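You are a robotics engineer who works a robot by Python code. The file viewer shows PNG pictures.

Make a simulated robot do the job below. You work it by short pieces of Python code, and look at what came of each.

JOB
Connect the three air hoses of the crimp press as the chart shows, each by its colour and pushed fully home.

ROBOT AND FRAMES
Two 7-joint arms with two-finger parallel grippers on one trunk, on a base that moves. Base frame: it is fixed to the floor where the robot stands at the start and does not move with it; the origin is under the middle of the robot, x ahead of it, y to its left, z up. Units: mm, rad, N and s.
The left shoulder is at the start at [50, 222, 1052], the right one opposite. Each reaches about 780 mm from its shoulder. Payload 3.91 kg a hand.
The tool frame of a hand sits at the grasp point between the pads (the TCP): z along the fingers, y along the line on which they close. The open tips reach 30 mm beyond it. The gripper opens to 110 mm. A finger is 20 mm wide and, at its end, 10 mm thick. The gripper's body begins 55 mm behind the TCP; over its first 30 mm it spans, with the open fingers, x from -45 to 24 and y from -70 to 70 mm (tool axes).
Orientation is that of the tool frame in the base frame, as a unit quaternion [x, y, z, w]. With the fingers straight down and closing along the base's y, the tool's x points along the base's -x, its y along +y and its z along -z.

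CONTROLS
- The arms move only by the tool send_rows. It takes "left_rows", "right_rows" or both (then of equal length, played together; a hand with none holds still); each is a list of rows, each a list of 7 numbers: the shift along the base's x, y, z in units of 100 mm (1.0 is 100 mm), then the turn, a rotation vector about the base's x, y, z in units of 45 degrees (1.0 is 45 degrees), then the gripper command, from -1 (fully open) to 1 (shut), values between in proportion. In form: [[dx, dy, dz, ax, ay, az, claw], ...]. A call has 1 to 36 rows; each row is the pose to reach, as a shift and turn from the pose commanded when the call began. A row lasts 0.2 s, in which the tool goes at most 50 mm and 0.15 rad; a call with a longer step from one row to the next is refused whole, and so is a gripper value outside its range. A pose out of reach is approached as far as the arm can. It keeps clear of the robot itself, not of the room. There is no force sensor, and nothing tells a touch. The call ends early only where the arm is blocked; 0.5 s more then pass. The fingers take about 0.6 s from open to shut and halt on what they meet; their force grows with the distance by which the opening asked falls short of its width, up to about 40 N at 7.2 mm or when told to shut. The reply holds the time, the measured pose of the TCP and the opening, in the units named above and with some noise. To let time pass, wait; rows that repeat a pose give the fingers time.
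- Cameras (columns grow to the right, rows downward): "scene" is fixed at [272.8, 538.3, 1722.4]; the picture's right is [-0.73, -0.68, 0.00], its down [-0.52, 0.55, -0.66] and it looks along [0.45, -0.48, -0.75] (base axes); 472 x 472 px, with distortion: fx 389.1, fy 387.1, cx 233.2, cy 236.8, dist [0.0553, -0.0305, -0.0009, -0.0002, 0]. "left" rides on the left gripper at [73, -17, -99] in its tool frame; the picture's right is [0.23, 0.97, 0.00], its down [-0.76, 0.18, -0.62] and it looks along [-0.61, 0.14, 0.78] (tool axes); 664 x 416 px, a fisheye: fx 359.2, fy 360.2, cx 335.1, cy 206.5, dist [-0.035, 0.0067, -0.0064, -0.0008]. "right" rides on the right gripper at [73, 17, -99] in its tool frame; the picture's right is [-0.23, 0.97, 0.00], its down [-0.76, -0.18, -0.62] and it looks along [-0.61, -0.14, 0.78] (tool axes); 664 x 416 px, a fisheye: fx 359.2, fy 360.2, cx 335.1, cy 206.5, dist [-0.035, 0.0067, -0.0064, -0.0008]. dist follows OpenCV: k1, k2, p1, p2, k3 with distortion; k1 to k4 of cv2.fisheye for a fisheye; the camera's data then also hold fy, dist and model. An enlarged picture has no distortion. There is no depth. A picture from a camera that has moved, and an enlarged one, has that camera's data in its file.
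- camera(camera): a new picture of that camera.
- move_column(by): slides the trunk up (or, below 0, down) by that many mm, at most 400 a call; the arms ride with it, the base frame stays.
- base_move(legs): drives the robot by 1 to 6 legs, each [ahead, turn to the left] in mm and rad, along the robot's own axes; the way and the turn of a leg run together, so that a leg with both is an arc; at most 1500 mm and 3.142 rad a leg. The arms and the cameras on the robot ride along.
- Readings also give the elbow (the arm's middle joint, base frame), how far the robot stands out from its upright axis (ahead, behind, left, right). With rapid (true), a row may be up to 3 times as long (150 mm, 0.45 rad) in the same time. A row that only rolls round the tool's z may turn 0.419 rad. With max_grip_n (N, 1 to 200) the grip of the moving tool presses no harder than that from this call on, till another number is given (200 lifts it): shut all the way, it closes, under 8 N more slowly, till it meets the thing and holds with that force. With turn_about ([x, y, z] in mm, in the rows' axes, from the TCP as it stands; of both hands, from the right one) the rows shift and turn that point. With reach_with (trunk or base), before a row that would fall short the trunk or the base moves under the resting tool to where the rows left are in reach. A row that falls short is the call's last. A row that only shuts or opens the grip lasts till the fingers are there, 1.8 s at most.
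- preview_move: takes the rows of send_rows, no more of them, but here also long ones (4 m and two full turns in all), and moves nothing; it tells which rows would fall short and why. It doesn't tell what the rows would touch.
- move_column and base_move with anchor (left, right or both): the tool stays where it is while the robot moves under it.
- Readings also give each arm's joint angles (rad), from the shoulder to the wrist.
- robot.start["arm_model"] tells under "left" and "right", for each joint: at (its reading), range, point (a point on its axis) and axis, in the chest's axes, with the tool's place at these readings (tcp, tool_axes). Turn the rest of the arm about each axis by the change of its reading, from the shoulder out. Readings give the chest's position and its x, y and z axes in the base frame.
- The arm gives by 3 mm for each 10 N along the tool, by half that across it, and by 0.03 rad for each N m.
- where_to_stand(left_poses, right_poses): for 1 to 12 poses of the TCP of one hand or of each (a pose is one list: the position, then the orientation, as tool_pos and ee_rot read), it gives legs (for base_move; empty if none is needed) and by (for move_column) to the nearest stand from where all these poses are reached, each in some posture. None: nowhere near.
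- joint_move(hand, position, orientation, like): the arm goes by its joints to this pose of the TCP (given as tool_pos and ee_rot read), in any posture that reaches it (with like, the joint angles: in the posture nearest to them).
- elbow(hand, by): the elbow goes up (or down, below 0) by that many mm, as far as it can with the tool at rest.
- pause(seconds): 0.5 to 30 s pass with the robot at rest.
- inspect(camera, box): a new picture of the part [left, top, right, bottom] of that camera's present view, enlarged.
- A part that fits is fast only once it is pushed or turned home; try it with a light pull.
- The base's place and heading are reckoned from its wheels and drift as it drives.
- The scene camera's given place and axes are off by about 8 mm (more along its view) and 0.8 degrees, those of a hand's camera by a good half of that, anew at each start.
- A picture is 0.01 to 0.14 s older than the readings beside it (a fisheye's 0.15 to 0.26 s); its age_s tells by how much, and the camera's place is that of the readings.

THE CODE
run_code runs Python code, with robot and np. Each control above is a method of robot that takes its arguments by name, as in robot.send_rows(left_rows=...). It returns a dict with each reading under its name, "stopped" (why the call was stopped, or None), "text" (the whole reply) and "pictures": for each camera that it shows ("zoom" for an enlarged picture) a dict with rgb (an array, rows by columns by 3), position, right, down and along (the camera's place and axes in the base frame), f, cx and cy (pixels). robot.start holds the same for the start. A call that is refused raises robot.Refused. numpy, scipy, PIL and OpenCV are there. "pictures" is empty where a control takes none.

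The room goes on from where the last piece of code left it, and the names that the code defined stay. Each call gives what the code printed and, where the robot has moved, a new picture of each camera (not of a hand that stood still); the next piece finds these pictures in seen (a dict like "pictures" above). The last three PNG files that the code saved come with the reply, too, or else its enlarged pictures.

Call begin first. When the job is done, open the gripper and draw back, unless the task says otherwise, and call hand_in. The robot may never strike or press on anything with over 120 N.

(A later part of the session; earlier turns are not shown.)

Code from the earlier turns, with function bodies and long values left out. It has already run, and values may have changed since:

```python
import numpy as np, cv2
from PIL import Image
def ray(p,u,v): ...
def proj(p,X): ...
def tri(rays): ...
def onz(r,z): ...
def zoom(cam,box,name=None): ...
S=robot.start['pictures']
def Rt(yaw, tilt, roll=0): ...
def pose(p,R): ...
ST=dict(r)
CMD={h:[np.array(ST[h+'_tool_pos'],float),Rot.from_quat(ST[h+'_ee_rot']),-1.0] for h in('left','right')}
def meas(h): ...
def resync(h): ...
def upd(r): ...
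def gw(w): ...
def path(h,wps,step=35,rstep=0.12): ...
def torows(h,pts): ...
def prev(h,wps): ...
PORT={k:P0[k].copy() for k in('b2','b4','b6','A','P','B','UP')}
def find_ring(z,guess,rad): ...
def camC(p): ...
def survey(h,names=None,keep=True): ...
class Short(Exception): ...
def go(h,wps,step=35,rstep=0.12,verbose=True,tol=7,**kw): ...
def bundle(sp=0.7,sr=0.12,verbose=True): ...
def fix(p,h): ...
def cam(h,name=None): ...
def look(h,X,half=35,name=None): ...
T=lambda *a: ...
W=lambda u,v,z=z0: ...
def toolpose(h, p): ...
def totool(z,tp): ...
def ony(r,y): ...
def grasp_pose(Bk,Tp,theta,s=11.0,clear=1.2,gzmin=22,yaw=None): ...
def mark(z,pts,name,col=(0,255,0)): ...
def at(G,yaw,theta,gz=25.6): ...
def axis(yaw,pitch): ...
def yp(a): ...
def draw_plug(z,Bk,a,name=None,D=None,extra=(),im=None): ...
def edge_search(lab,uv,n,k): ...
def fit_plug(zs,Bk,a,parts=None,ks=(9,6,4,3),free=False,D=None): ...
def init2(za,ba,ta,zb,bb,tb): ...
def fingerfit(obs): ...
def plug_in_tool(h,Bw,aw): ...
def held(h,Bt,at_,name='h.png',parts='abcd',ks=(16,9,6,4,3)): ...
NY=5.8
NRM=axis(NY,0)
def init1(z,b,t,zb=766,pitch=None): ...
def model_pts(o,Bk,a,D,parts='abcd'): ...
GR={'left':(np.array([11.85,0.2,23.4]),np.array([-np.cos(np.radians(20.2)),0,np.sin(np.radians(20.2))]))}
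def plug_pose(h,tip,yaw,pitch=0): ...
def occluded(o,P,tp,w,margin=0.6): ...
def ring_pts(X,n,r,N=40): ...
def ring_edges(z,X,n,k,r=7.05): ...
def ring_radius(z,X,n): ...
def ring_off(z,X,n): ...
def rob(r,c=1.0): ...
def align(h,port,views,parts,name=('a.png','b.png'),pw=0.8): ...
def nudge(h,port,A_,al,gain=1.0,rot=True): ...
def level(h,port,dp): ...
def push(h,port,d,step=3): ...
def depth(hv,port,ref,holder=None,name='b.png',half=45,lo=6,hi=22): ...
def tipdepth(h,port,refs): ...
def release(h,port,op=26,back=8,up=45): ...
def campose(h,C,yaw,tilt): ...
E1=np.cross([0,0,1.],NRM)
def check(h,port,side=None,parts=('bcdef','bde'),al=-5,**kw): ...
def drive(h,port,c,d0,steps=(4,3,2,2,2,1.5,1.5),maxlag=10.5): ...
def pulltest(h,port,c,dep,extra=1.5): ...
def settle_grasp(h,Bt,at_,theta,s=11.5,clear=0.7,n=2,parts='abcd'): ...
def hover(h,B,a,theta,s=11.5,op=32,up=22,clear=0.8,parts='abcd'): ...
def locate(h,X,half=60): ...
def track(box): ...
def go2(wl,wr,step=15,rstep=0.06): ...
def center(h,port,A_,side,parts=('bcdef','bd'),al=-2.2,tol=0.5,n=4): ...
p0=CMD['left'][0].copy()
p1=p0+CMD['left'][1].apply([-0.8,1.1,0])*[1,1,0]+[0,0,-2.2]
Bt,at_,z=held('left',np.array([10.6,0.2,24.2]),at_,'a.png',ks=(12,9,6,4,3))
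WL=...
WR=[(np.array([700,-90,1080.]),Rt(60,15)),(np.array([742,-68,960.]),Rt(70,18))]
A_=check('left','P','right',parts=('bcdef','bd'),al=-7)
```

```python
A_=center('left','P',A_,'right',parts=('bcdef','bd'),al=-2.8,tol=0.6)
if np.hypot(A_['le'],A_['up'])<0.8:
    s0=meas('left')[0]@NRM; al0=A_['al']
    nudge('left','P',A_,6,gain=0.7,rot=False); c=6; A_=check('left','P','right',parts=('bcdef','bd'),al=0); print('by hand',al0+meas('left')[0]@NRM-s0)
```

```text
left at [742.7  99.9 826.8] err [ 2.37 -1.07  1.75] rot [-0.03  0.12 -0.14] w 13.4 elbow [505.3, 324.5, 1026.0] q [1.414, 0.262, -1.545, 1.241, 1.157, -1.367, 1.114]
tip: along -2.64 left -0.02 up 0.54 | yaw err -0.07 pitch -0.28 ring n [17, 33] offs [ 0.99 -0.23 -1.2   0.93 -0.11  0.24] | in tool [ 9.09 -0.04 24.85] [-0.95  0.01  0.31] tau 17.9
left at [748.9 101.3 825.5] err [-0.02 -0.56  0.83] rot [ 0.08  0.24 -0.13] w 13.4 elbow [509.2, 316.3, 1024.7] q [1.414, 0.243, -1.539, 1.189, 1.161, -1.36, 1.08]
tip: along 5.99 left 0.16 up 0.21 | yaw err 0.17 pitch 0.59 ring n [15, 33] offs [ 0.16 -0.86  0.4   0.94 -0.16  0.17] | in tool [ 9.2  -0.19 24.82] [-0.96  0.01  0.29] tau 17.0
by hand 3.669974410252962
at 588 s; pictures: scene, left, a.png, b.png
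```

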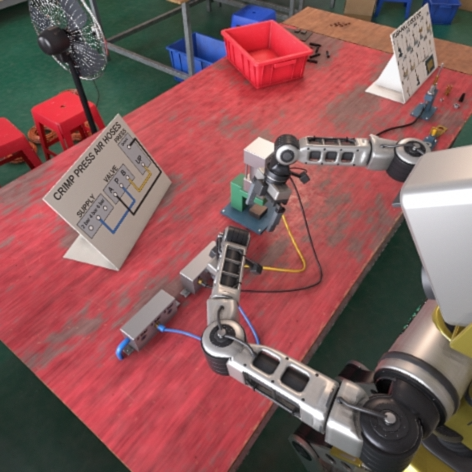

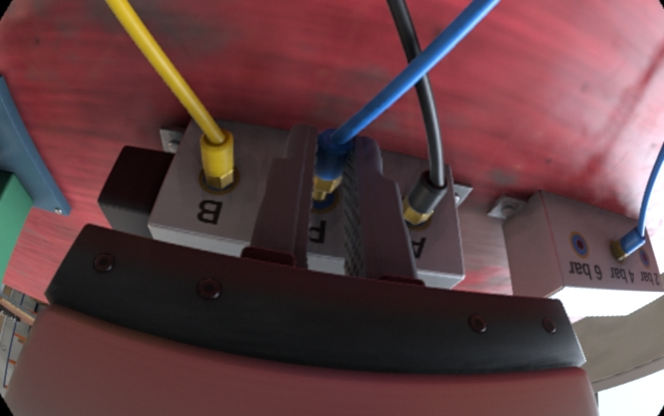

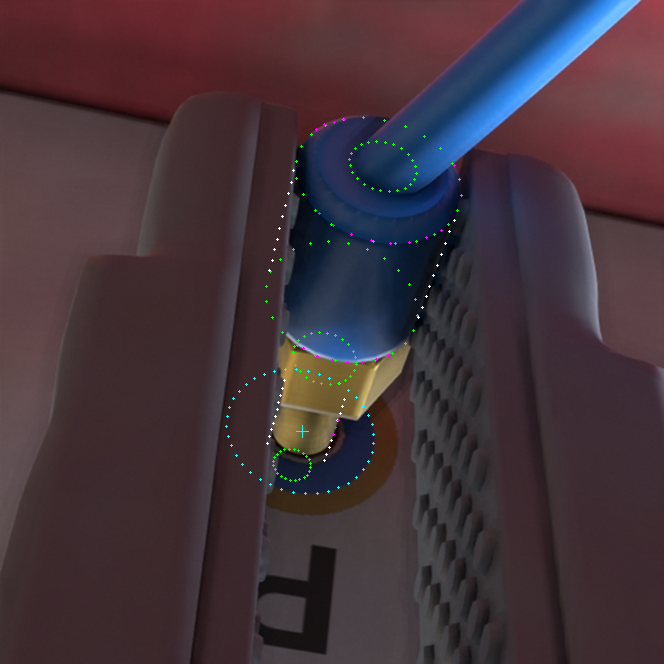

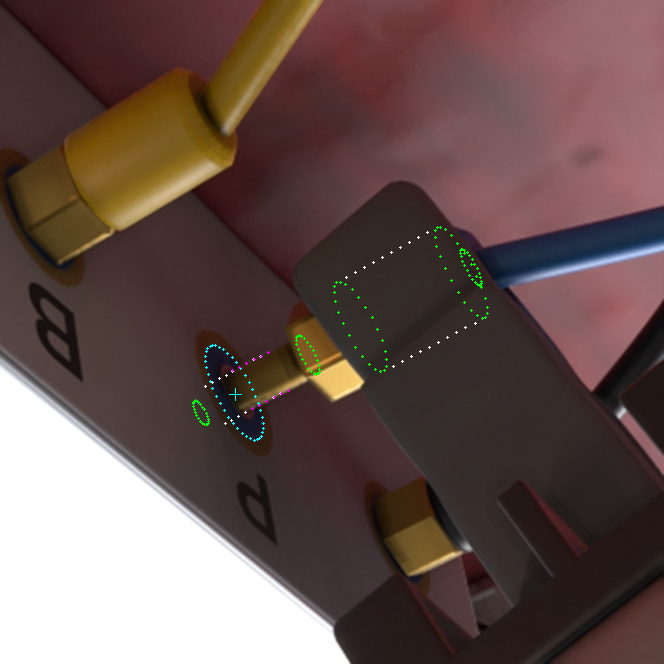

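```python
c,dep=drive('left','P',c,5.0,steps=(7,4,3,2,2,1.5,1.5,1.5))
look('right',PORT['P']-14*NRM,38,'b.png'); look('left',PORT['P']-14*NRM,30,'a.png');
```

```text
cmd 13.0 depth~11.4 err [-0.59 -0.77  0.33] rot [ 0.18  0.49 -0.11] w 13.4
cmd 17.0 depth~11.4 err [-4.25 -1.24  1.11] rot [ 0.06  0.24 -0.24] w 13.4
cmd 20.0 depth~13.7 err [-5.03 -0.14  0.31] rot [ 0.14  0.6  -0.11] w 13.4
cmd 22.0 depth~17.0 err [-3.62 -1.04  2.01] rot [ 0.14  0.6  -0.11] w 13.4
cmd 24.0 depth~17.3 err [-5.41 -0.95  1.51] rot [ 0.14  0.6  -0.11] w 13.4
cmd 25.5 depth~17.4 err [-6.8  -1.    1.51] rot [ 0.24  0.83 -0.09] w 13.4
at 595 s; pictures: scene, left, b.png, a.png
```

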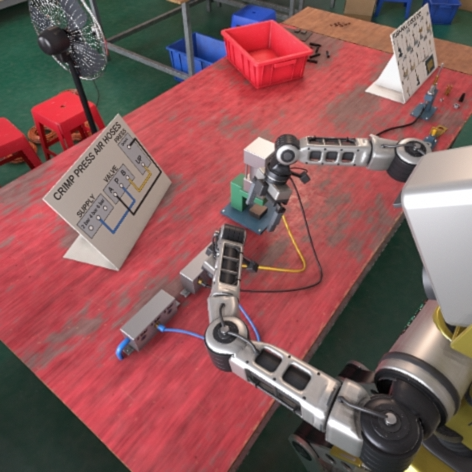

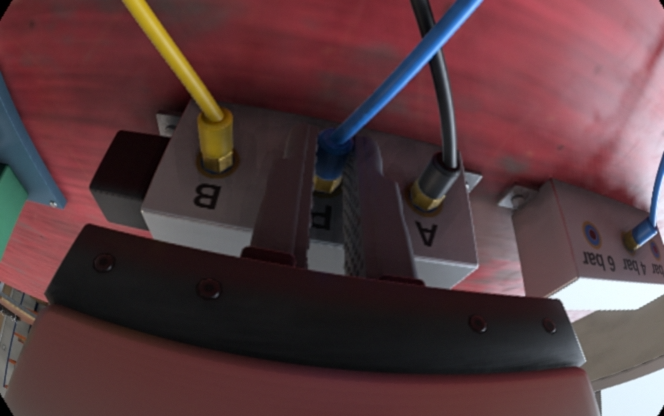

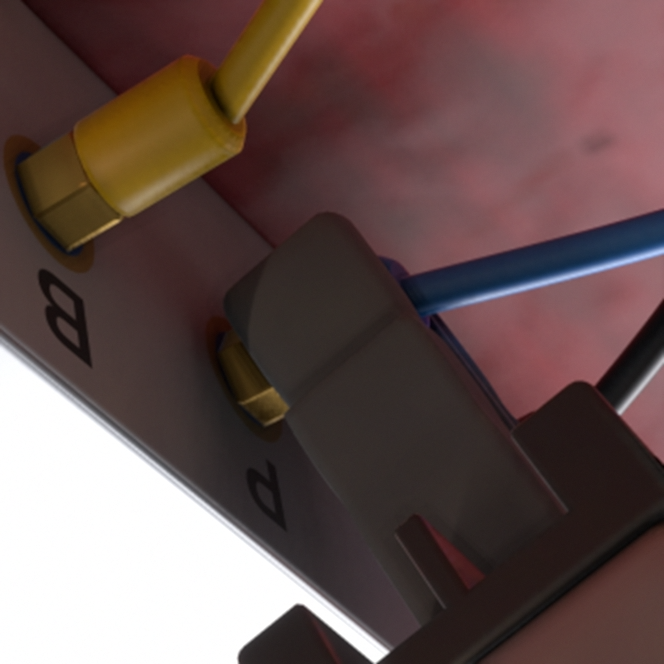

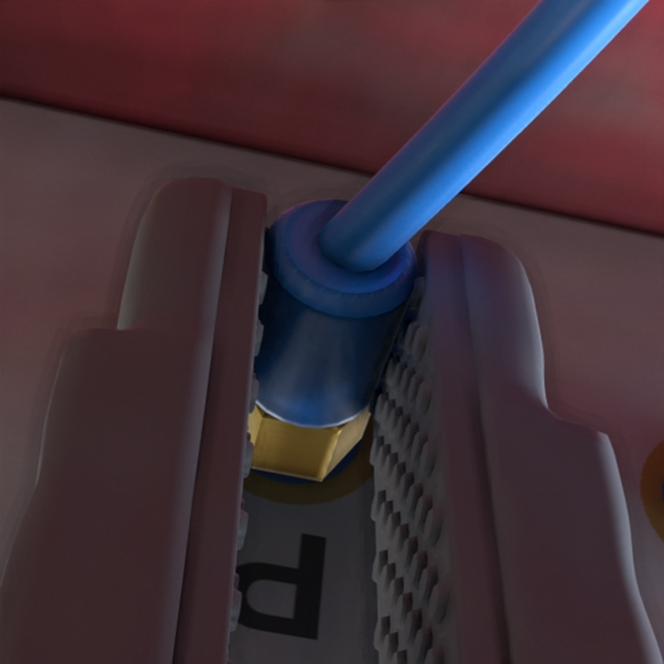

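```python
pulltest('left','P',c,dep,extra=1.0)
go('left',[(None,None,gw(18)),(None,None,gw(24)),(None,None,gw(24))],verbose=False); robot.pause(seconds=0.5)
p0=CMD['left'][0].copy(); go('left',[(p0-1*NRM+[0,0,20],None),(p0-15*NRM+[0,0,60],None)],step=10)
go('right',[(np.array([700,-90,1080.]),Rt(60,15)),at([560,-250,1140],20,20)],step=20)
go('left',[(CMD['left'][0]+[-10,50,30],None,gw(110))],step=20)
W1=[campose('left',PORT['P']+170*E1-6*NRM+[0,0,150],-84,22)]; print(W1[0][0]); prev('left',W1)
go('left',[(np.array([745,170,920.]),Rt(-45,22))]+W1,step=20); robot.pause(seconds=0.7)
z=look('left',PORT['P']-10*NRM,25,'a.png'); look('left',PORT['P']-10*NRM,55,'b.png'); print((z['position']-PORT['P'])@NRM, z['f']/((PORT['P']-z['position'])@z['along']))
```

```text
more hand moved 0.09 lag 7.8
neutral hand moved 0.16 lag -1.4
pull hand moved -0.15 lag -4.6
neutral hand moved 0.05 lag -1.3
left at [746.5 101.3 885.5] err [ 1.49 -0.16  1.21] rot [-0.05 -0.22 -0.15] w 24.3 elbow [510.1, 327.1, 1056.8] q [1.484, 0.267, -1.48, 1.264, 1.18, -1.456, 1.094]
right at [ 552.4 -252.9 1164. ] err [ 0.63  0.09 -0.06] rot [-0.13 -0.27  0.21] w 109.7 elbow [312.3, -442.8, 1183.9] q [2.44, 1.136, -1.695, 1.817, 1.974, -1.787, 0.401]
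left at [735.6 151.2 914.7] err [ 0.59 -0.26  0.41] rot [-0.26 -0.12 -0.3 ] w 110.0 elbow [499.1, 370.3, 1066.1] q [1.513, 0.429, -1.431, 1.408, 1.222, -1.513, 1.058]
[790.07 171.47 886.56]
every row is in reach
left at [791.6 171.6 888.1] err [1.53 0.13 1.54] rot [-0.3   0.32 -0.45] w 110.0 elbow [511.9, 328.6, 1050.2] q [1.449, 0.274, -1.281, 0.665, 1.646, -1.466, -1.114]
-4.827333486815743 11.24495184425065
at 613 s; pictures: scene, right, left, a.png, b.png
```

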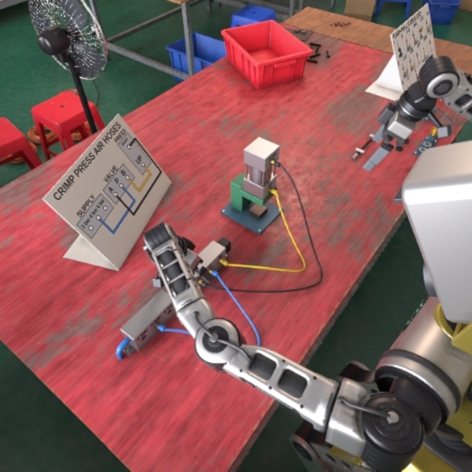

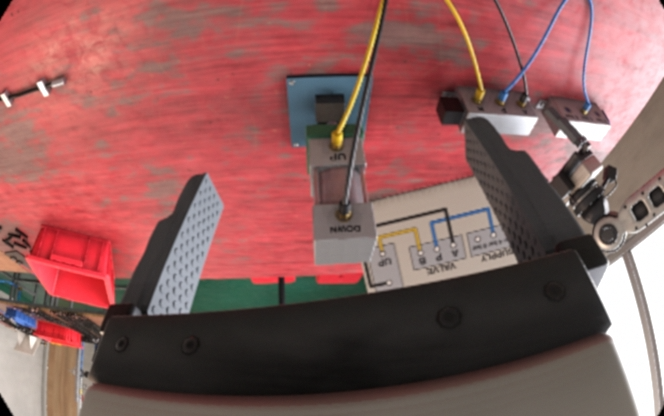

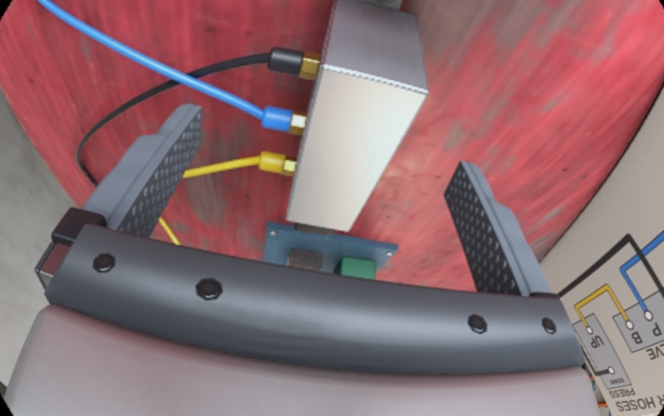

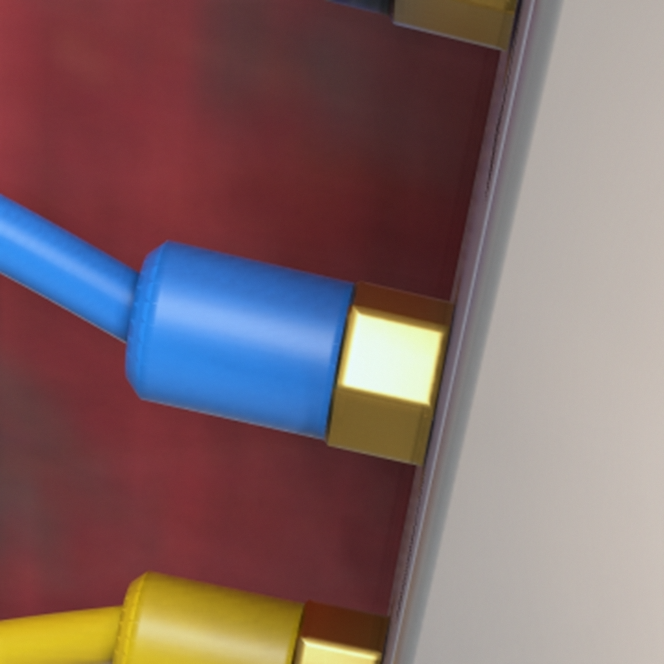

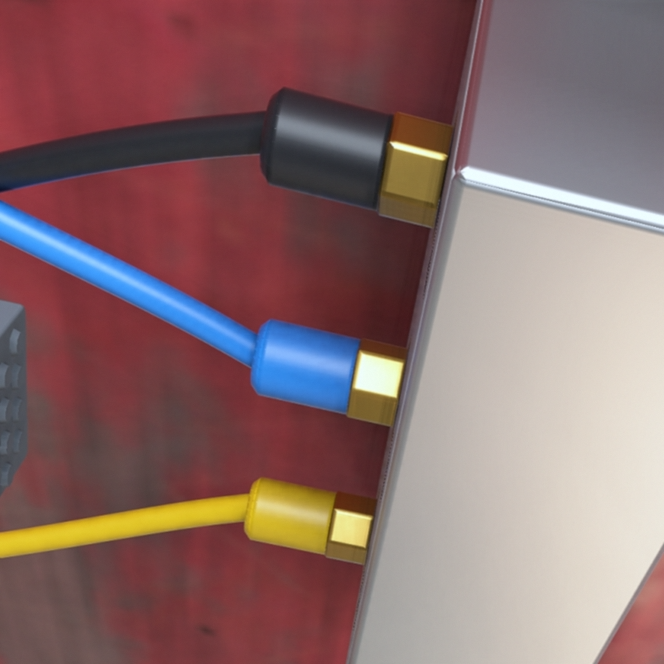

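```python
go('left',[(np.array([700,260,1000.]),Rt(-60,22)),(np.array([540,500,1060.]),Rt(-20,20))],step=25)
robot.pause(seconds=8)
a_=look('right',(PORT['UP']+PORT['DOWN'])/2-10*NRM,80)['rgb']; b_=look('left',(PORT['b4']+PORT['P'])/2-10*NRM,150)['rgb']
Image.fromarray(np.hstack([a_[::-1,::-1],b_[::-1,::-1]])).save('a.png')
zoom('scene',[35,110,345,420],'b.png')
now=robot.camera(camera='scene')['pictures']['scene']['rgb']
Image.fromarray(np.hstack([S['scene']['rgb'],now,np.clip(3*np.abs(now.astype(int)-S['scene']['rgb']),0,255).astype(np.uint8)])).save('c.png')
print(ST['left_width'],ST['right_width'],meas('left')[0],meas('right')[0])
```

```text
left at [ 540.4  499.2 1060.3] err [ 0.4 -0.8  0.3] rot [-0.24  0.28 -0.28] w 110.0 elbow [237.7, 564.3, 1090.0] q [1.545, 1.573, -0.998, 1.785, 1.738, -1.758, -0.089]
110.0 109.7 [ 540.4  499.2 1060.3] [ 552.4 -253.2 1163.9]
at 625 s; pictures: scene, left, a.png, b.png, c.png
```

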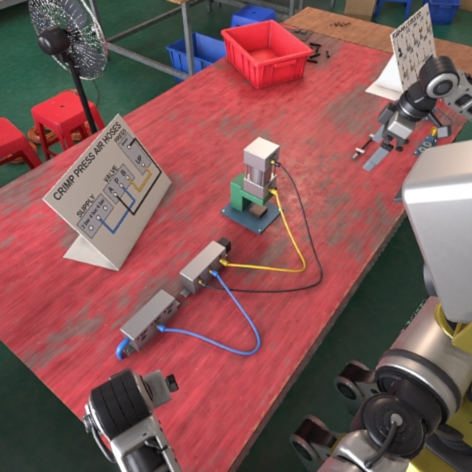

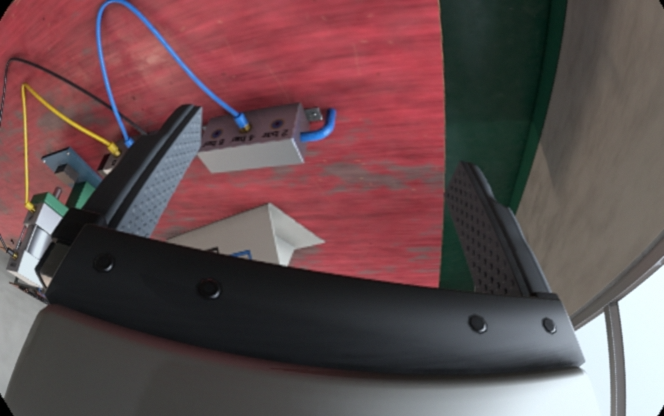

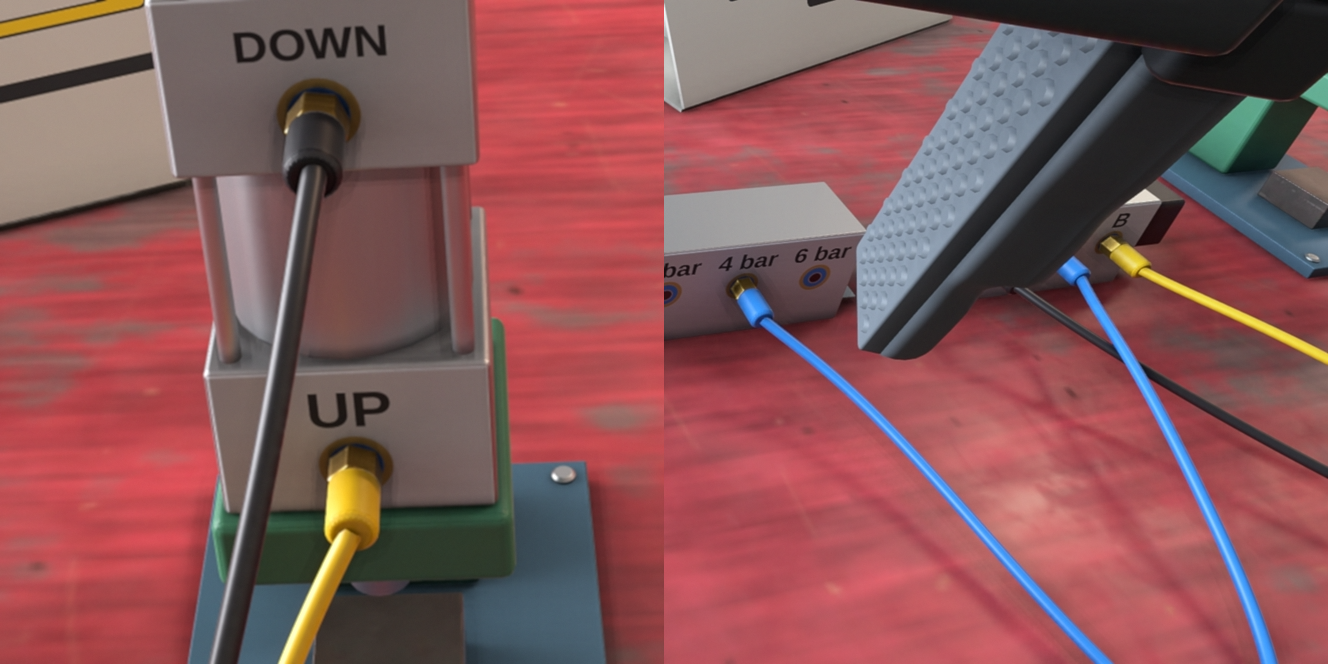

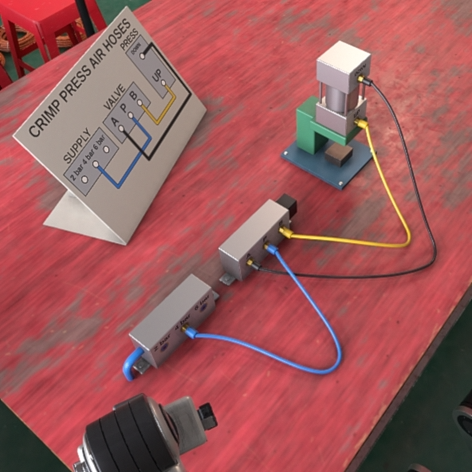

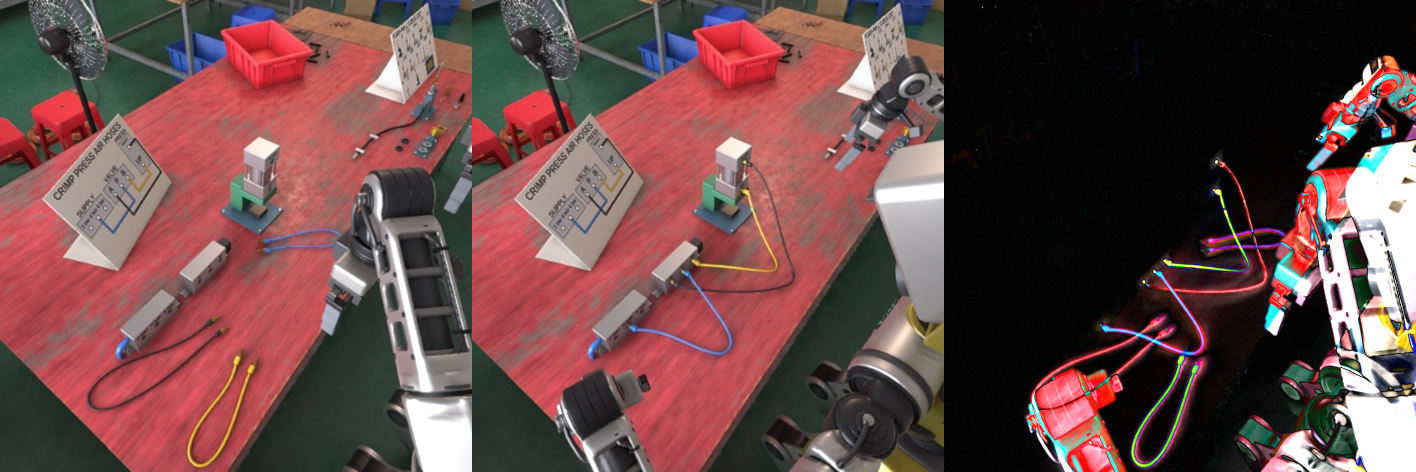

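Request:
hand_in()

```text
Handed in.
```

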